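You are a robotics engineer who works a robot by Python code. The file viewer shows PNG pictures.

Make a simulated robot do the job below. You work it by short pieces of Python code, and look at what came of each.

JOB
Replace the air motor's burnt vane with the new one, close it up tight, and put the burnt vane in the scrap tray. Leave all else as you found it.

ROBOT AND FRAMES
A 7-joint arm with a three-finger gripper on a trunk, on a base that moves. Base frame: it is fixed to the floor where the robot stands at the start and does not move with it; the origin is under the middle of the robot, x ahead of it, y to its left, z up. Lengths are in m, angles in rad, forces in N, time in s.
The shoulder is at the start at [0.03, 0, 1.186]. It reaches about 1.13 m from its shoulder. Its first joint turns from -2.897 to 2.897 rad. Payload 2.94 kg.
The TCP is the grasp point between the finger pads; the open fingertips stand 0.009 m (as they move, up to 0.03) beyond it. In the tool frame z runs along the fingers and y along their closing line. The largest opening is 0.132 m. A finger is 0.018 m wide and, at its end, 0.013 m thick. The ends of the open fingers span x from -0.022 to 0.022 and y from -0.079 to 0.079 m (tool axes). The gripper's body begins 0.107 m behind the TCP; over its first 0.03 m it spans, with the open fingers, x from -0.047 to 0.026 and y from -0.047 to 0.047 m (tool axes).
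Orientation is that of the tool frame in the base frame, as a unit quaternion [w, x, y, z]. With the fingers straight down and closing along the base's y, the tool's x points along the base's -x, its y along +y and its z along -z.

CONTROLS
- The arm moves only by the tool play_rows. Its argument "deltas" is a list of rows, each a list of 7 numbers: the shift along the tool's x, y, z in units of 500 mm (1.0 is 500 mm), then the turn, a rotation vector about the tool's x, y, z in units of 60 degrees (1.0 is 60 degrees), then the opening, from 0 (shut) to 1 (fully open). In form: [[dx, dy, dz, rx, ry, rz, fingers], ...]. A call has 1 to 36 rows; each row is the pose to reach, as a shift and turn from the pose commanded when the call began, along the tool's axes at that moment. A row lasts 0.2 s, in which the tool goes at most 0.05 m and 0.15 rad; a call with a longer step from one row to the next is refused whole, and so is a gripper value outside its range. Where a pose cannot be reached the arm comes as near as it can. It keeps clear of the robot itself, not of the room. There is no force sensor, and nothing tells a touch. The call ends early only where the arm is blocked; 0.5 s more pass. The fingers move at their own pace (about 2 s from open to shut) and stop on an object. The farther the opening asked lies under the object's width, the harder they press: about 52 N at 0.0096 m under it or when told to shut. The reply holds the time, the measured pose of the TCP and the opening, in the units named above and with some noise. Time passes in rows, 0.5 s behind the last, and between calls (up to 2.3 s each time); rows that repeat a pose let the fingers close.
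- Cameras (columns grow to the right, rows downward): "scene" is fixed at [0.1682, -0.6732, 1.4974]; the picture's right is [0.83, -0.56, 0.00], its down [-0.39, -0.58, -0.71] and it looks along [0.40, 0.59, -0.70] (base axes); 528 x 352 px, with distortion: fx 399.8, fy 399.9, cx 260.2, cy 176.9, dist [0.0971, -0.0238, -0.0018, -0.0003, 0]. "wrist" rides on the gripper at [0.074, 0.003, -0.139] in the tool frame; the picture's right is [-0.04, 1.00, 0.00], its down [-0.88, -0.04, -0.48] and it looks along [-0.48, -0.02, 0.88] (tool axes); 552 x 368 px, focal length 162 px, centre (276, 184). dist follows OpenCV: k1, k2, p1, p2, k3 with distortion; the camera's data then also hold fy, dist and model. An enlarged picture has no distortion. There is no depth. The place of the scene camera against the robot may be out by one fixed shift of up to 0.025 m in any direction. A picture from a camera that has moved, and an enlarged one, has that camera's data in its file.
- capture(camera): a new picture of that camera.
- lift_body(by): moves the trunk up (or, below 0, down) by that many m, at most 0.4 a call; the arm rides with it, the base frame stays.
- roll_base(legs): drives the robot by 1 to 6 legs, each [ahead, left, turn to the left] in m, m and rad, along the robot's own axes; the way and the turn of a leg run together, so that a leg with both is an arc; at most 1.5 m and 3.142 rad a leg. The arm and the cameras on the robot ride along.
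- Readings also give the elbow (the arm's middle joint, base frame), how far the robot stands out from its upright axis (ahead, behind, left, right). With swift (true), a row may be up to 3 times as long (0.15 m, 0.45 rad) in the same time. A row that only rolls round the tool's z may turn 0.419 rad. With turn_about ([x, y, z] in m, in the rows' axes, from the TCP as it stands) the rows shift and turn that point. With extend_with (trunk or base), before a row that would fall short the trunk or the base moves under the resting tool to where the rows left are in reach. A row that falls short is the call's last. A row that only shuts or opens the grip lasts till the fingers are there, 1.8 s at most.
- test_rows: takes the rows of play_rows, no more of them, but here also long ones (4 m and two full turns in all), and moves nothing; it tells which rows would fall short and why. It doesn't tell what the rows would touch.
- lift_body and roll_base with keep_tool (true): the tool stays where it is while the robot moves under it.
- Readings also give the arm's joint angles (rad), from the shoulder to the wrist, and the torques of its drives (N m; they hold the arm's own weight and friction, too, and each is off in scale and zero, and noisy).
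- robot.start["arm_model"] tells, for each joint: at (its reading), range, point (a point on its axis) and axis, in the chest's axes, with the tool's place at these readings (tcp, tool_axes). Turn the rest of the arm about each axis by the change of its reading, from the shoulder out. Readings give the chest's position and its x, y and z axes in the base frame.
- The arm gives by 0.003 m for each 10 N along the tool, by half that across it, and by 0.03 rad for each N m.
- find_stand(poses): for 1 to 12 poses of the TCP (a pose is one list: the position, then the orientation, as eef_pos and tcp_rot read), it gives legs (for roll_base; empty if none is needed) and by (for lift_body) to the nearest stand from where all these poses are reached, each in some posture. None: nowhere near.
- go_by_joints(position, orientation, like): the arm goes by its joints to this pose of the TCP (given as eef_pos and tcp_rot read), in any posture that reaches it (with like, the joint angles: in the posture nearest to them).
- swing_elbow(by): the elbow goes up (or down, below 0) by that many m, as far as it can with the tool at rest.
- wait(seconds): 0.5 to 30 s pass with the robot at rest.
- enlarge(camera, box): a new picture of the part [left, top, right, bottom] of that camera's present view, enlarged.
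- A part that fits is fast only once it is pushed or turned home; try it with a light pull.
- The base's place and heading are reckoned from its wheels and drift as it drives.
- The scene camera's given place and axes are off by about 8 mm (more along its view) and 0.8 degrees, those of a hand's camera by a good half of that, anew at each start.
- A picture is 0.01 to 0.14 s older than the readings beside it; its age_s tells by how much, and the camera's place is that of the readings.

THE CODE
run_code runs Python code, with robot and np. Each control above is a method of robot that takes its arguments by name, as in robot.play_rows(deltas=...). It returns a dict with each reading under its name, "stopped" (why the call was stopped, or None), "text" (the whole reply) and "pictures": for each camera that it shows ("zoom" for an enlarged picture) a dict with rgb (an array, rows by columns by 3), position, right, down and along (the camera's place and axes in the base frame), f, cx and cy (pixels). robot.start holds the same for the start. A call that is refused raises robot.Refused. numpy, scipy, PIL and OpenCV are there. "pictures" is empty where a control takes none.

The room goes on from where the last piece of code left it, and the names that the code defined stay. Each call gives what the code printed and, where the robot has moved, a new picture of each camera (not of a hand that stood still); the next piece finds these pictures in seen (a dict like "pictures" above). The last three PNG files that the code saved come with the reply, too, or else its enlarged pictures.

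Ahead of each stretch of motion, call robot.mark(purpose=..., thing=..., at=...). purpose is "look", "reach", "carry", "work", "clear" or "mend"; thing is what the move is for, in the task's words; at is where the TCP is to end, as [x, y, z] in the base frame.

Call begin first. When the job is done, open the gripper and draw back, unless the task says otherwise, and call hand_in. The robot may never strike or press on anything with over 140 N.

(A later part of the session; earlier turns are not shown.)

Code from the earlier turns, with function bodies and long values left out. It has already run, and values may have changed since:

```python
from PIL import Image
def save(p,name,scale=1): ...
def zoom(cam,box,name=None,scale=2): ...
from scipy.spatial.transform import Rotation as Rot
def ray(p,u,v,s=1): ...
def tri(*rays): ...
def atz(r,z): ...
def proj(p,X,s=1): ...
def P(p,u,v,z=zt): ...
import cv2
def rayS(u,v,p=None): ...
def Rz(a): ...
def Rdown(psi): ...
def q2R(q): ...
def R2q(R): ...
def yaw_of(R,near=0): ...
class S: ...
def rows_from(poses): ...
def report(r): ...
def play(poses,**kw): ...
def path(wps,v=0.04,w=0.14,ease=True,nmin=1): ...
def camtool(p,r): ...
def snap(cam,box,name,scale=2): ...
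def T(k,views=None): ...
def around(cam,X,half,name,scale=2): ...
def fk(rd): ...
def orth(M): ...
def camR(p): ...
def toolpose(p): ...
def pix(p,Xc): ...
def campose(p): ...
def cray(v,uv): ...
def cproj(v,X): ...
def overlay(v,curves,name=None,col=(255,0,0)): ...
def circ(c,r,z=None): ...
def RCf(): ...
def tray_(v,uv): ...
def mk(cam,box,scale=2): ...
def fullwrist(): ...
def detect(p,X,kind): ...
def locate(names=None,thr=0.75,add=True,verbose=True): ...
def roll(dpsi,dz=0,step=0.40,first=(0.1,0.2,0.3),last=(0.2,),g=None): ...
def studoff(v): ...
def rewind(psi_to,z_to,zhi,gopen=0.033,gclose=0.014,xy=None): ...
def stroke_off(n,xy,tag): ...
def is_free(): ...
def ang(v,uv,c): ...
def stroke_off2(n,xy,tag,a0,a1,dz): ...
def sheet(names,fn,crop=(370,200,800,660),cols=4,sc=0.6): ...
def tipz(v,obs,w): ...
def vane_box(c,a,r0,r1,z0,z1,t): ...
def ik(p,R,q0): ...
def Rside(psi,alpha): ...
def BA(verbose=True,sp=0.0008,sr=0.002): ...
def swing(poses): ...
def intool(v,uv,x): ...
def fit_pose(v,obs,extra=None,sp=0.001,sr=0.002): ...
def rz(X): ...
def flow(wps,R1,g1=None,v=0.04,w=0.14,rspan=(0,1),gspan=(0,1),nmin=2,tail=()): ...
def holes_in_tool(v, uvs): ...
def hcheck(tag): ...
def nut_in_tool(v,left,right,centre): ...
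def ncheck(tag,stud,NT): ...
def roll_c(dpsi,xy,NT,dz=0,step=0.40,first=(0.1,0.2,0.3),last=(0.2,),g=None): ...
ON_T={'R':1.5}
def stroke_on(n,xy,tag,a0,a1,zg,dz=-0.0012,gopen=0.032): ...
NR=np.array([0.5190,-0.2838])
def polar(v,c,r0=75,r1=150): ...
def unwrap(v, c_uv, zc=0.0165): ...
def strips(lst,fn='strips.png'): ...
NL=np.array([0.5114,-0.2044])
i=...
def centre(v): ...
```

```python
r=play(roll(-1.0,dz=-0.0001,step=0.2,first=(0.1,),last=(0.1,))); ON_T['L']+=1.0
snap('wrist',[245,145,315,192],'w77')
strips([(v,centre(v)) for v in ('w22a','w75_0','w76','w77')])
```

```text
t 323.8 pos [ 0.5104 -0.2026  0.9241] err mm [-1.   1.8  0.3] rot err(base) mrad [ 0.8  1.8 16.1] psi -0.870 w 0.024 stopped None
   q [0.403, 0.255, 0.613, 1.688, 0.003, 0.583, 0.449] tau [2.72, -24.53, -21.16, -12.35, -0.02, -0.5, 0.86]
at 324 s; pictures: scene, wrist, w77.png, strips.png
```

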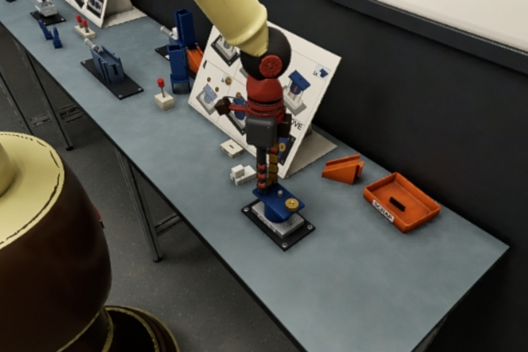

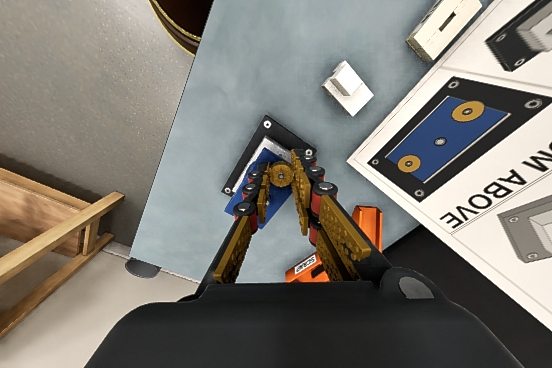

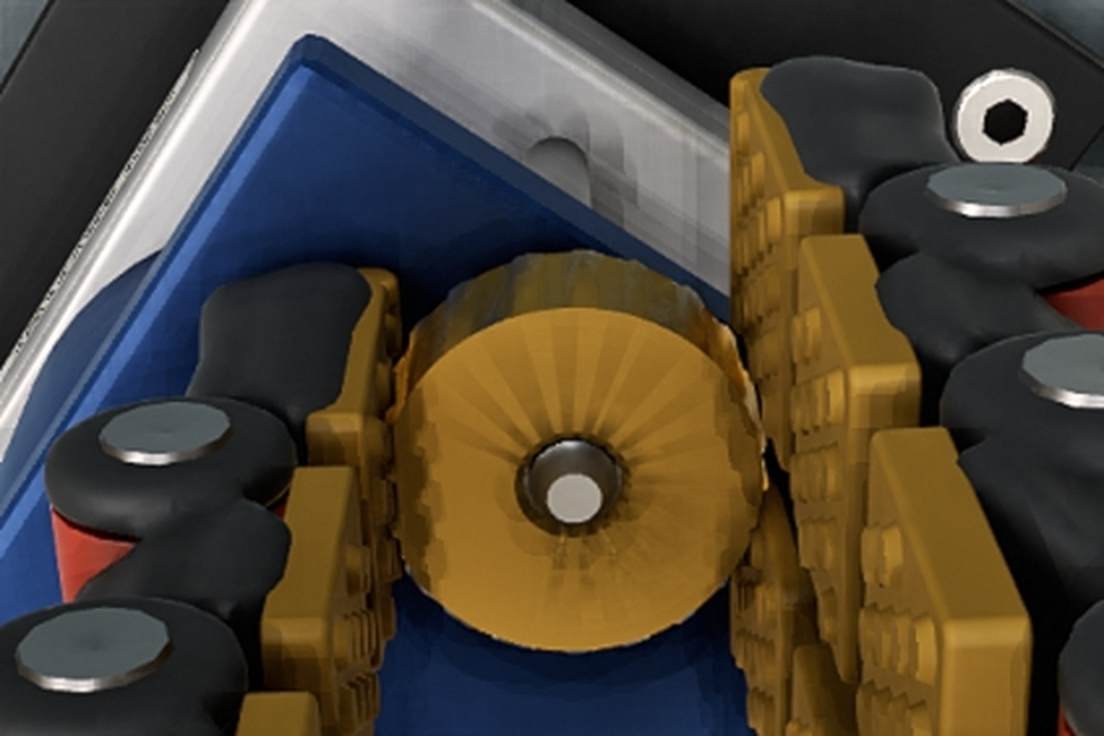

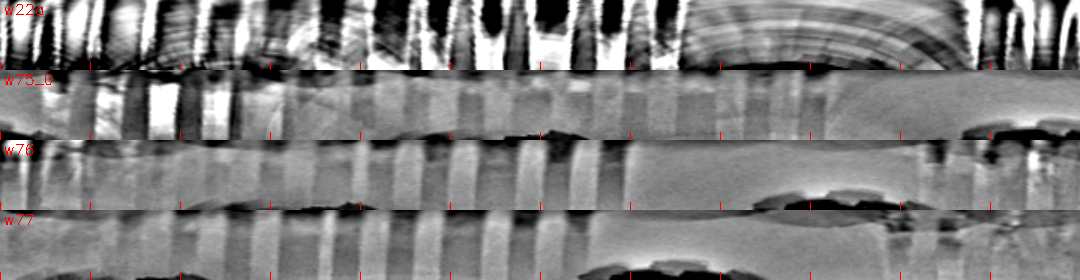

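```python
r=play(roll(-0.6,step=0.15,first=(0.08,),last=(0.08,))); ON_T['L']+=0.6
snap('wrist',[245,145,315,192],'w78')
strips([(v,centre(v)) for v in ('w76','w77','w78')])
```

```text
t 325.1 pos [ 0.5112 -0.2039  0.9233] err mm [-0.2  0.5 -0.5] rot err(base) mrad [-1.2 -4.3  5.3] psi -1.470 w 0.024 stopped None
   q [0.405, 0.253, 0.613, 1.688, 0.007, 0.581, 1.056] tau [2.7, -25.09, -22.26, -12.65, -0.3, -0.5, 0.4]
at 325 s; pictures: scene, wrist, w78.png, strips.png
```

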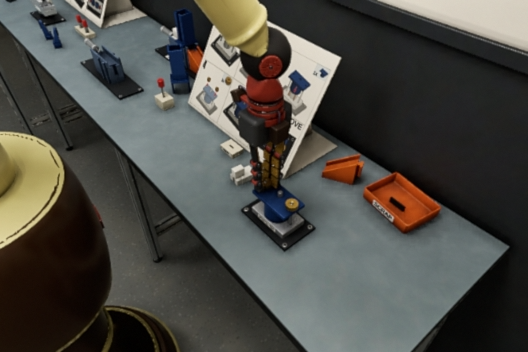

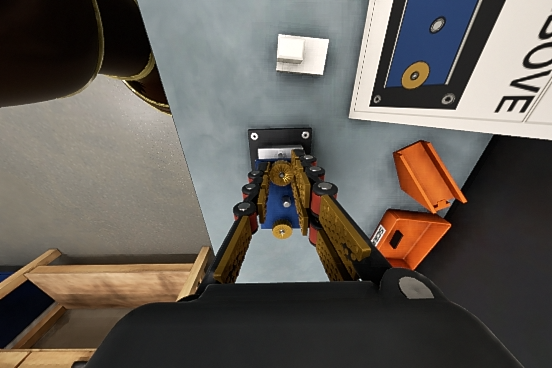

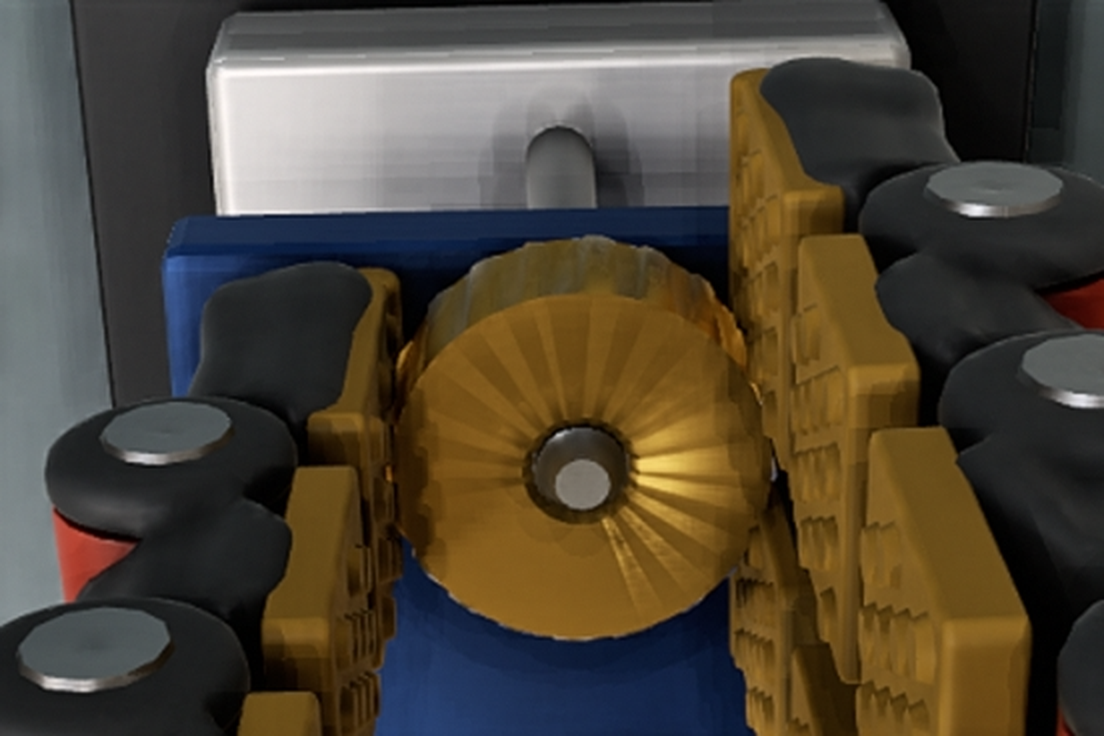

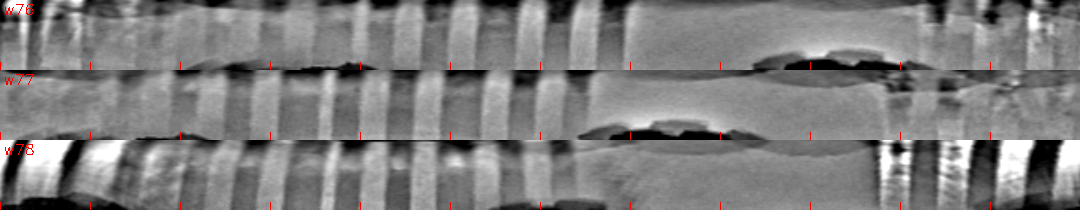

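```python
robot.mark(purpose='clear',thing='far thumb nut, tight',at=[*NL,0.945])
r=play([(S.p.copy(),S.R,0.033),(S.p+[0,0,0.008],S.R,0.033),(S.p+[0,0,0.021],S.R,0.034)])
snap('wrist',[235,135,325,195],'w79');
robot.mark(purpose='reach',thing='near thumb nut',at=[*NR,0.9241])
R_=Rdown(-1.35)
ps=[(np.array([*(NL+(NR-NL)*f),z]),Rdown(-1.47+0.12*f),0.034) for f,z in ((0.12,0.951),(0.42,0.953),(0.75,0.953),(0.96,0.950),(1,0.944),(1,0.934),(1,0.9241))]
ps+=[(np.array([*NR,0.9241]),R_,0.014)]
r=play(ps)
snap('wrist',[245,145,315,192],'w80a')
if abs(r['gripper_width']-0.024)<0.002:
    robot.mark(purpose='work',thing='snug the near thumb nut',at=[*NR,0.924])
    r=play(roll(-0.8,step=0.16,first=(0.08,),last=(0.08,)))
    snap('wrist',[245,145,315,192],'w80b')
    strips([('w66',(586,460))]+[(v,centre(v)) for v in ('w80a','w80b')])
```

```text
t 327.1 pos [ 0.5123 -0.2048  0.9462] err mm [ 0.9 -0.4  1.4] rot err(base) mrad [ 0.1 -2.8  3.9] psi -1.470 w 0.0334 stopped None
   q [0.407, 0.225, 0.592, 1.693, 0.007, 0.627, 1.056] tau [0.56, -23.27, -19.84, -12.21, 0.02, 0.11, 0.24]
t 330.5 pos [ 0.5175 -0.283   0.9246] err mm [-1.5  0.8  0.5] rot err(base) mrad [-2.8 -0.3 -2.6] psi -1.350 w 0.0243 stopped None
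   q [0.527, 0.34, 0.576, 1.578, -0.003, 0.642, 0.827] tau [-1.73, -27.04, -19.91, -10.88, 0.49, 0.26, 0.28]
t 332.3 pos [ 0.5193 -0.2818  0.9239] err mm [ 0.3  2.  -0.2] rot err(base) mrad [-1.   1.8  5.5] psi -2.150 w 0.0243 stopped None
   q [0.525, 0.34, 0.578, 1.576, -0.003, 0.646, 1.623] tau [-0.75, -28.52, -22.92, -13.61, 0.32, -0.42, 0.54]
at 332 s; pictures: scene, wrist, w80a.png, w80b.png, strips.png
```

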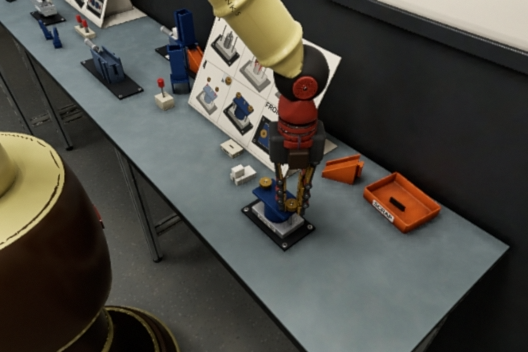

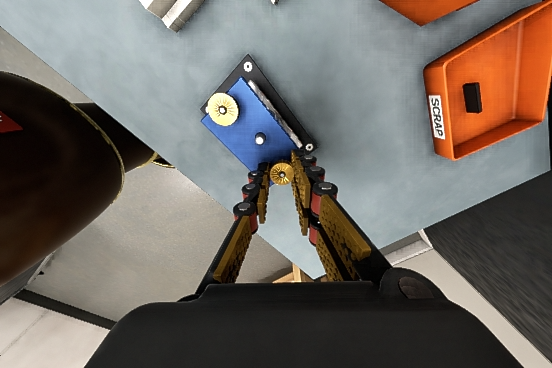

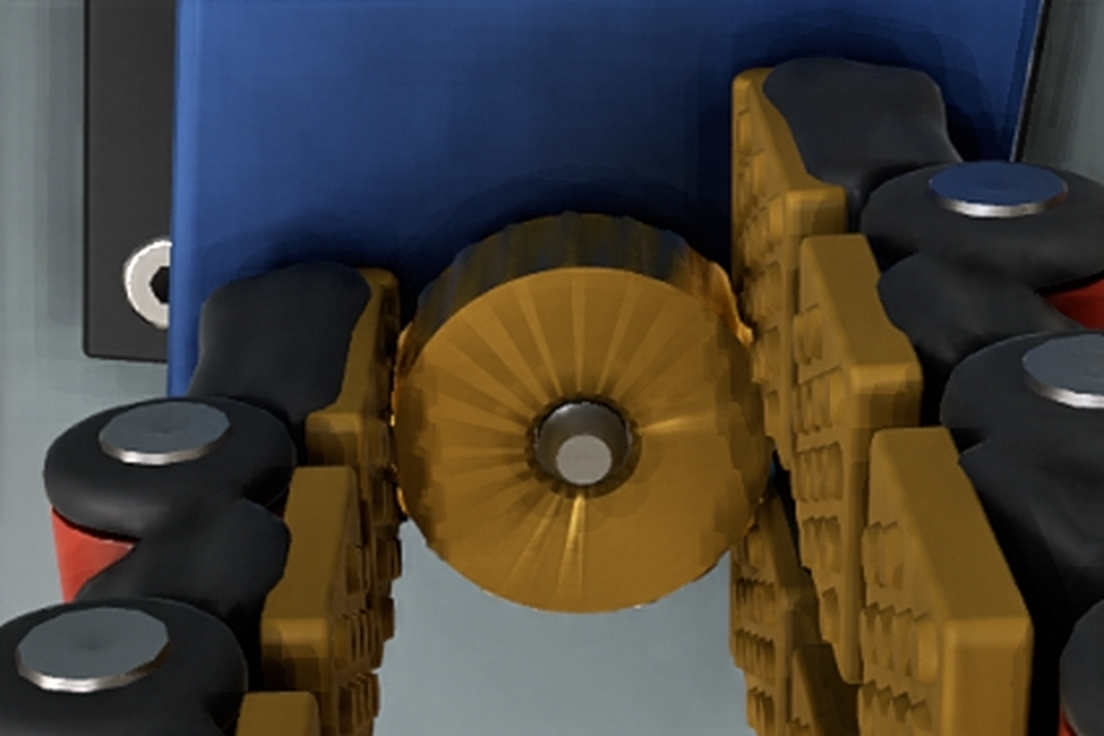

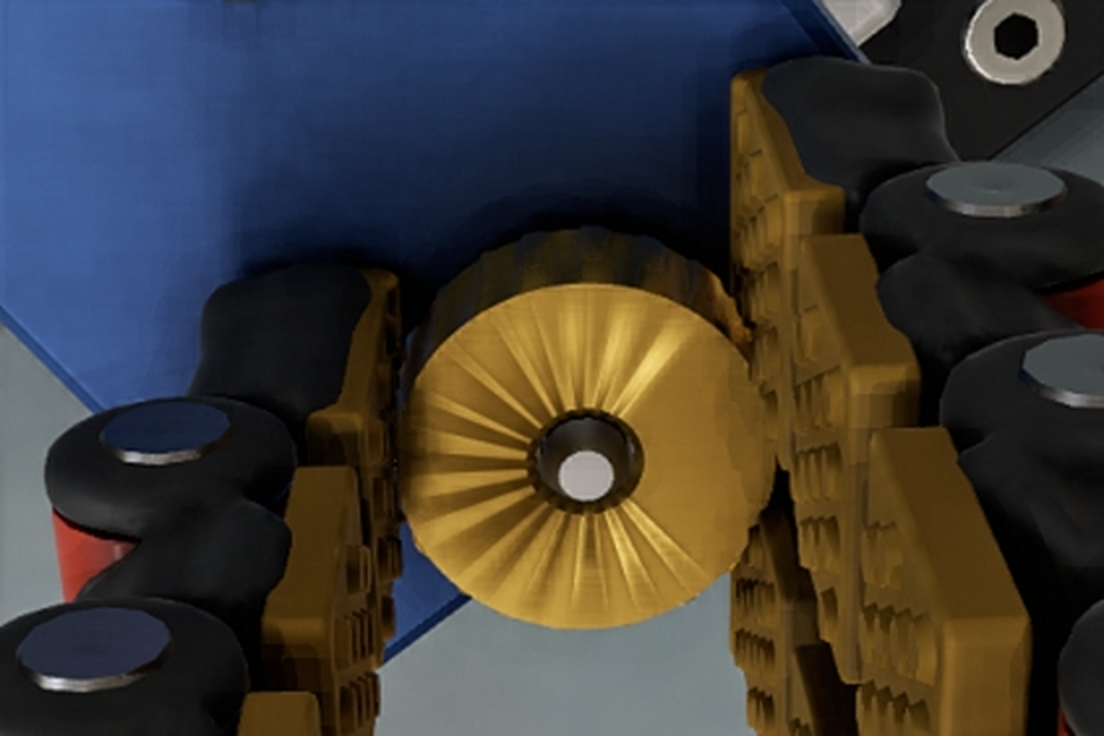

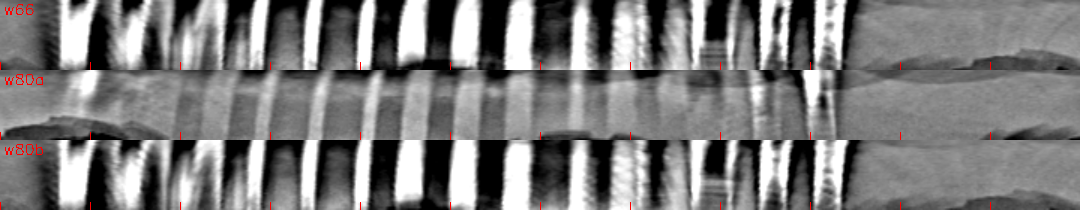

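```python
import inspect
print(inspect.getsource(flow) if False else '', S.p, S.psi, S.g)
robot.mark(purpose='clear', thing='near thumb nut', at=[0.42,-0.36,1.03])
p0=S.p.copy()
r=play([(p0.copy(),S.R,0.033),(p0+[0,0,0.008],S.R,0.033),(p0+[0,0,0.026],S.R,0.034)])
print(S.p, S.g)
try:
    print(r['text'][:600])
except Exception as e:
    print(e, r)
```

```text
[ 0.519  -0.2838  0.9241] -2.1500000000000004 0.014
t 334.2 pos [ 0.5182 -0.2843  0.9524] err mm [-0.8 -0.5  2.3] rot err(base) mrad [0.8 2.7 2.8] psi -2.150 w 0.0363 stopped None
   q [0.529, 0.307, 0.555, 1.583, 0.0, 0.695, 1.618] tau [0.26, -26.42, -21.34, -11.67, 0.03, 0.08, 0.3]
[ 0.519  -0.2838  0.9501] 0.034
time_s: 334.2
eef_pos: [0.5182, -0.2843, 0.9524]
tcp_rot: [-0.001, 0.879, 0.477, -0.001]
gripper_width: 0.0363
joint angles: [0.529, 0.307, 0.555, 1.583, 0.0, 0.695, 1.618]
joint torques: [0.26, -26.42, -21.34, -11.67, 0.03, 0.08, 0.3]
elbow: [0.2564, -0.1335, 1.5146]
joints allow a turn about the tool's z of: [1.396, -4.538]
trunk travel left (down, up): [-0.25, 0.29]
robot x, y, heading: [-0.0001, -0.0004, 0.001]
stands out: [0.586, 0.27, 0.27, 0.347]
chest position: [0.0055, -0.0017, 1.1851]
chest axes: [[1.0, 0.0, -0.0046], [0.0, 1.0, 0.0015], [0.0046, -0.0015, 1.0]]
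at 334 s; pictures: scene, wrist
```

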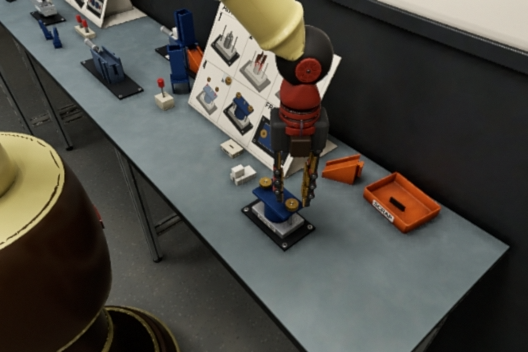

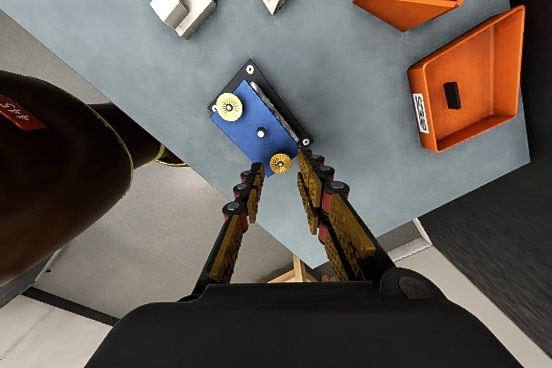

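```python
r=play(flow([[0.505,-0.295,0.995],[0.44,-0.36,1.04]], S.psi, g1=0.132))
around('scene',[0.515,-0.244,0.87],45,'fin')
around('scene',[0.755,-0.36,0.83],55,'fin_tray')
```

```text
t 335.6 pos [ 0.4407 -0.3594  1.0424] err mm [0.7 0.6 2.4] rot err(base) mrad [-0.8 -2.7  2.8] psi -2.150 w 0.1321 stopped None
   q [0.721, 0.161, 0.497, 1.646, 0.002, 0.833, 1.426] tau [-0.15, -22.97, -20.95, -12.82, 0.05, -0.12, 0.24]
at 336 s; pictures: scene, wrist, fin.png, fin_tray.png
```

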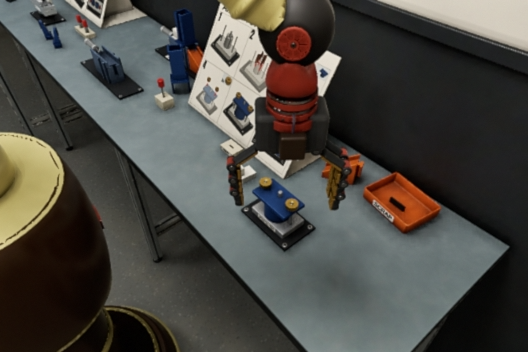

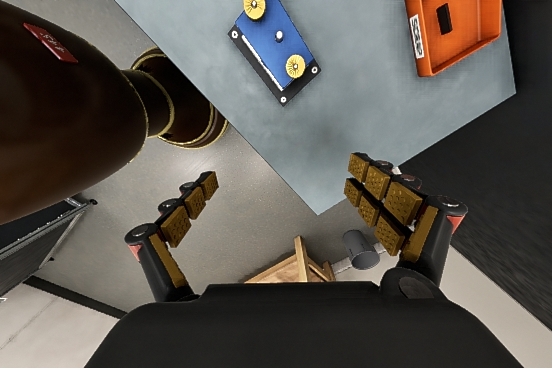

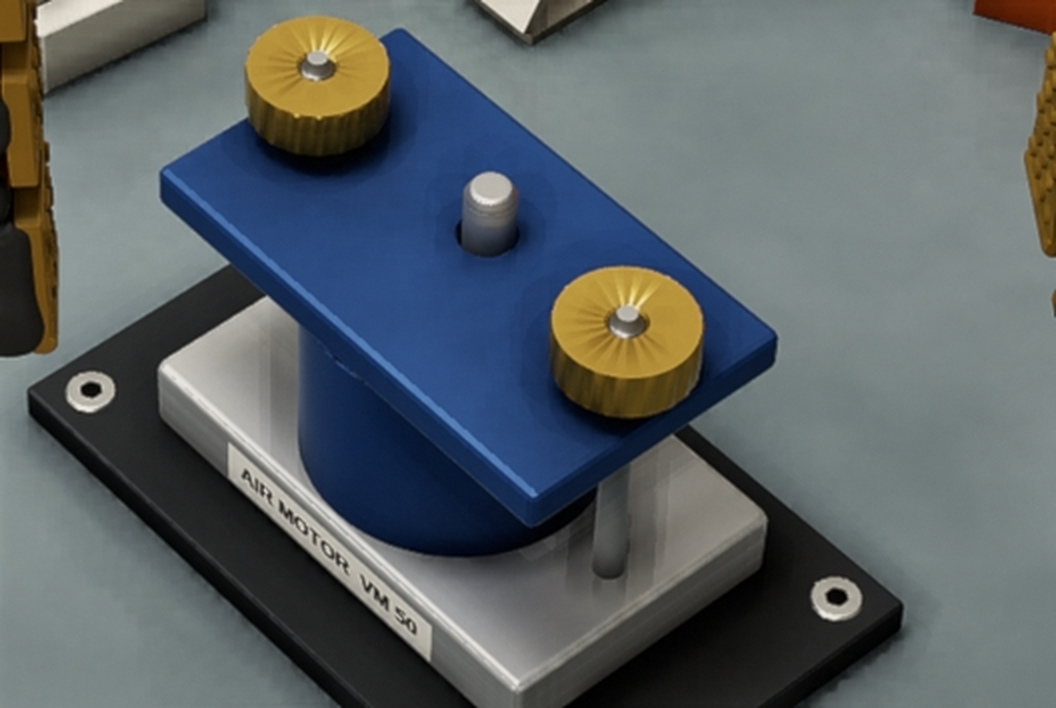

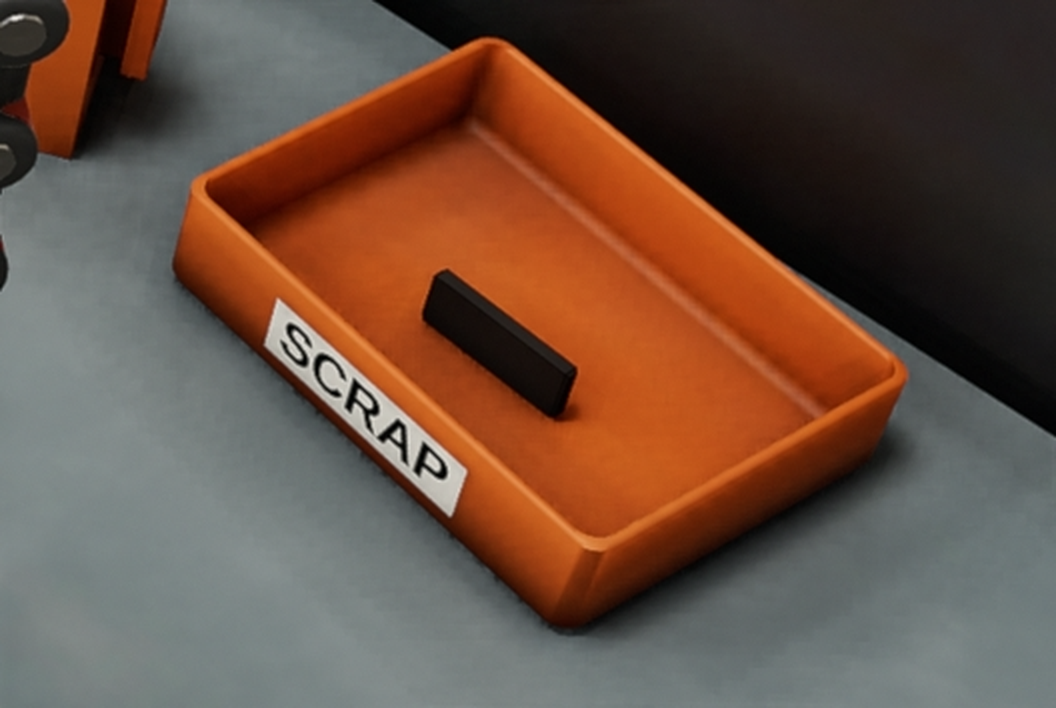

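```python
from PIL import Image
a=robot.start['pictures']['scene']['rgb']; b=robot.capture(camera='scene')['pictures']['scene']['rgb']
box=(130,0,470,270)
A=Image.fromarray(np.asarray(a).astype(np.uint8)).crop(box).resize((1020,810),Image.LANCZOS)
B=Image.fromarray(np.asarray(b).astype(np.uint8)).crop(box).resize((1020,810),Image.LANCZOS)
C=Image.new('RGB',(2040,810)); C.paste(A,(0,0)); C.paste(B,(1020,0)); C.save('cmp.png')
snap('scene',[180,0,345,185],'card_end')
```

```text
at 336 s; pictures: card_end.png
```

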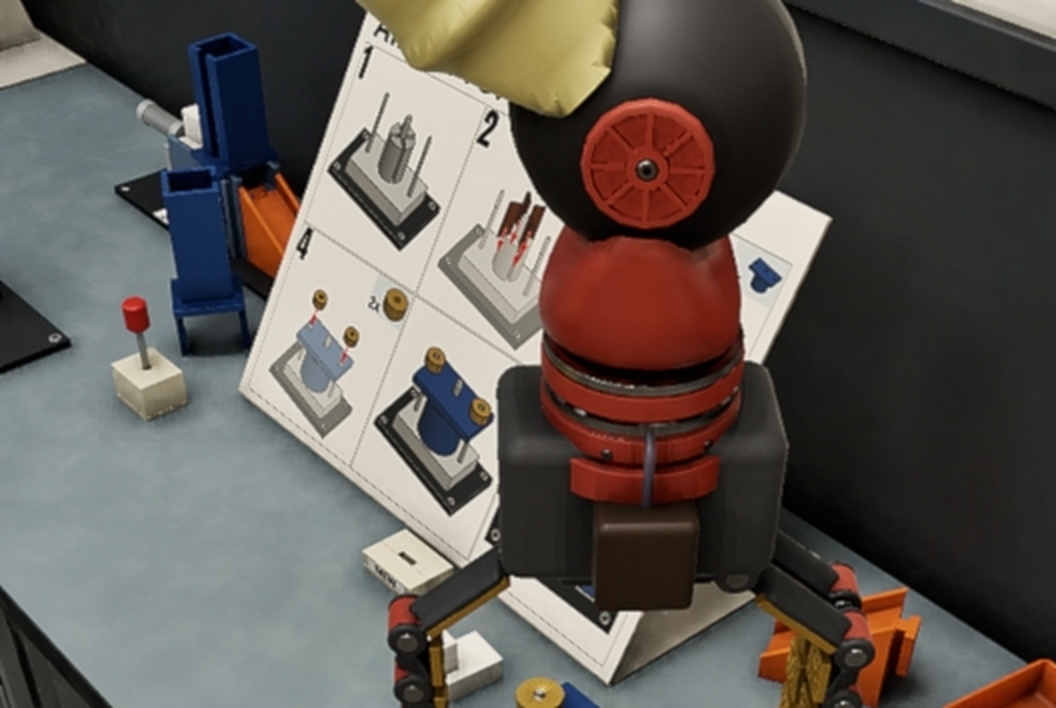

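```python
C.save('cmp2.png')
import os; print(os.path.abspath('cmp2.png'))
```

```text
/workdir/runs/start0/cmp2.png
at 336 s; pictures: none, as the robot has not moved
```

View /workdir/runs/start0/cmp2.png

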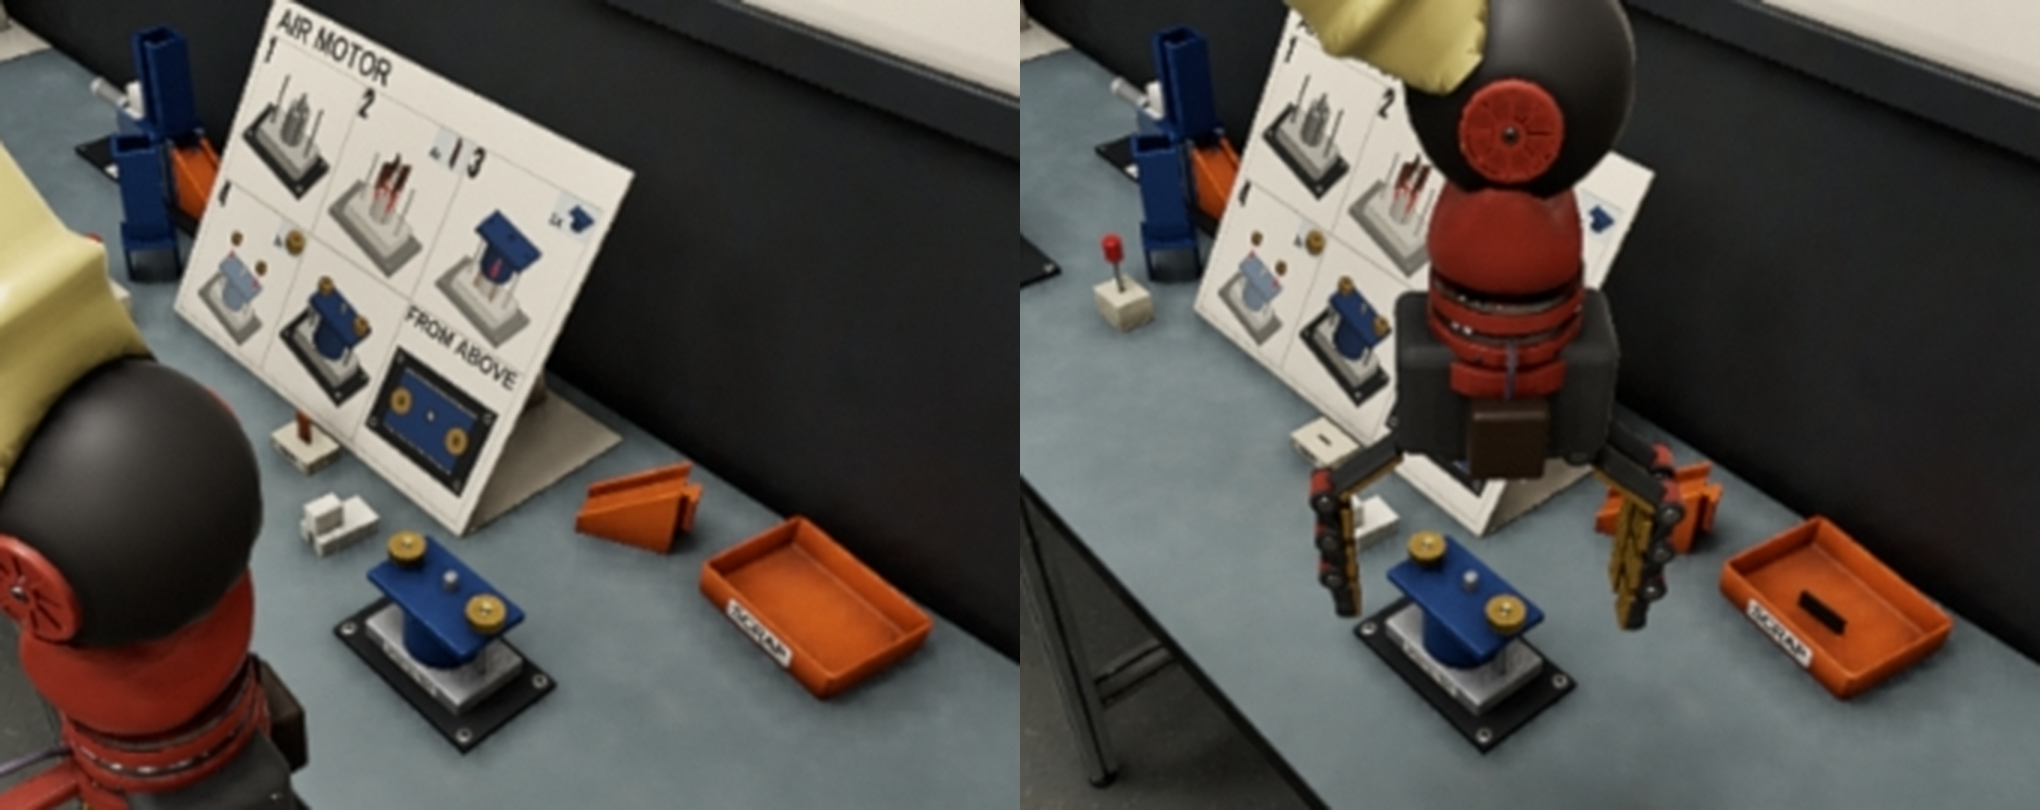

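Request:
hand_in()

```text
Handed in.
```

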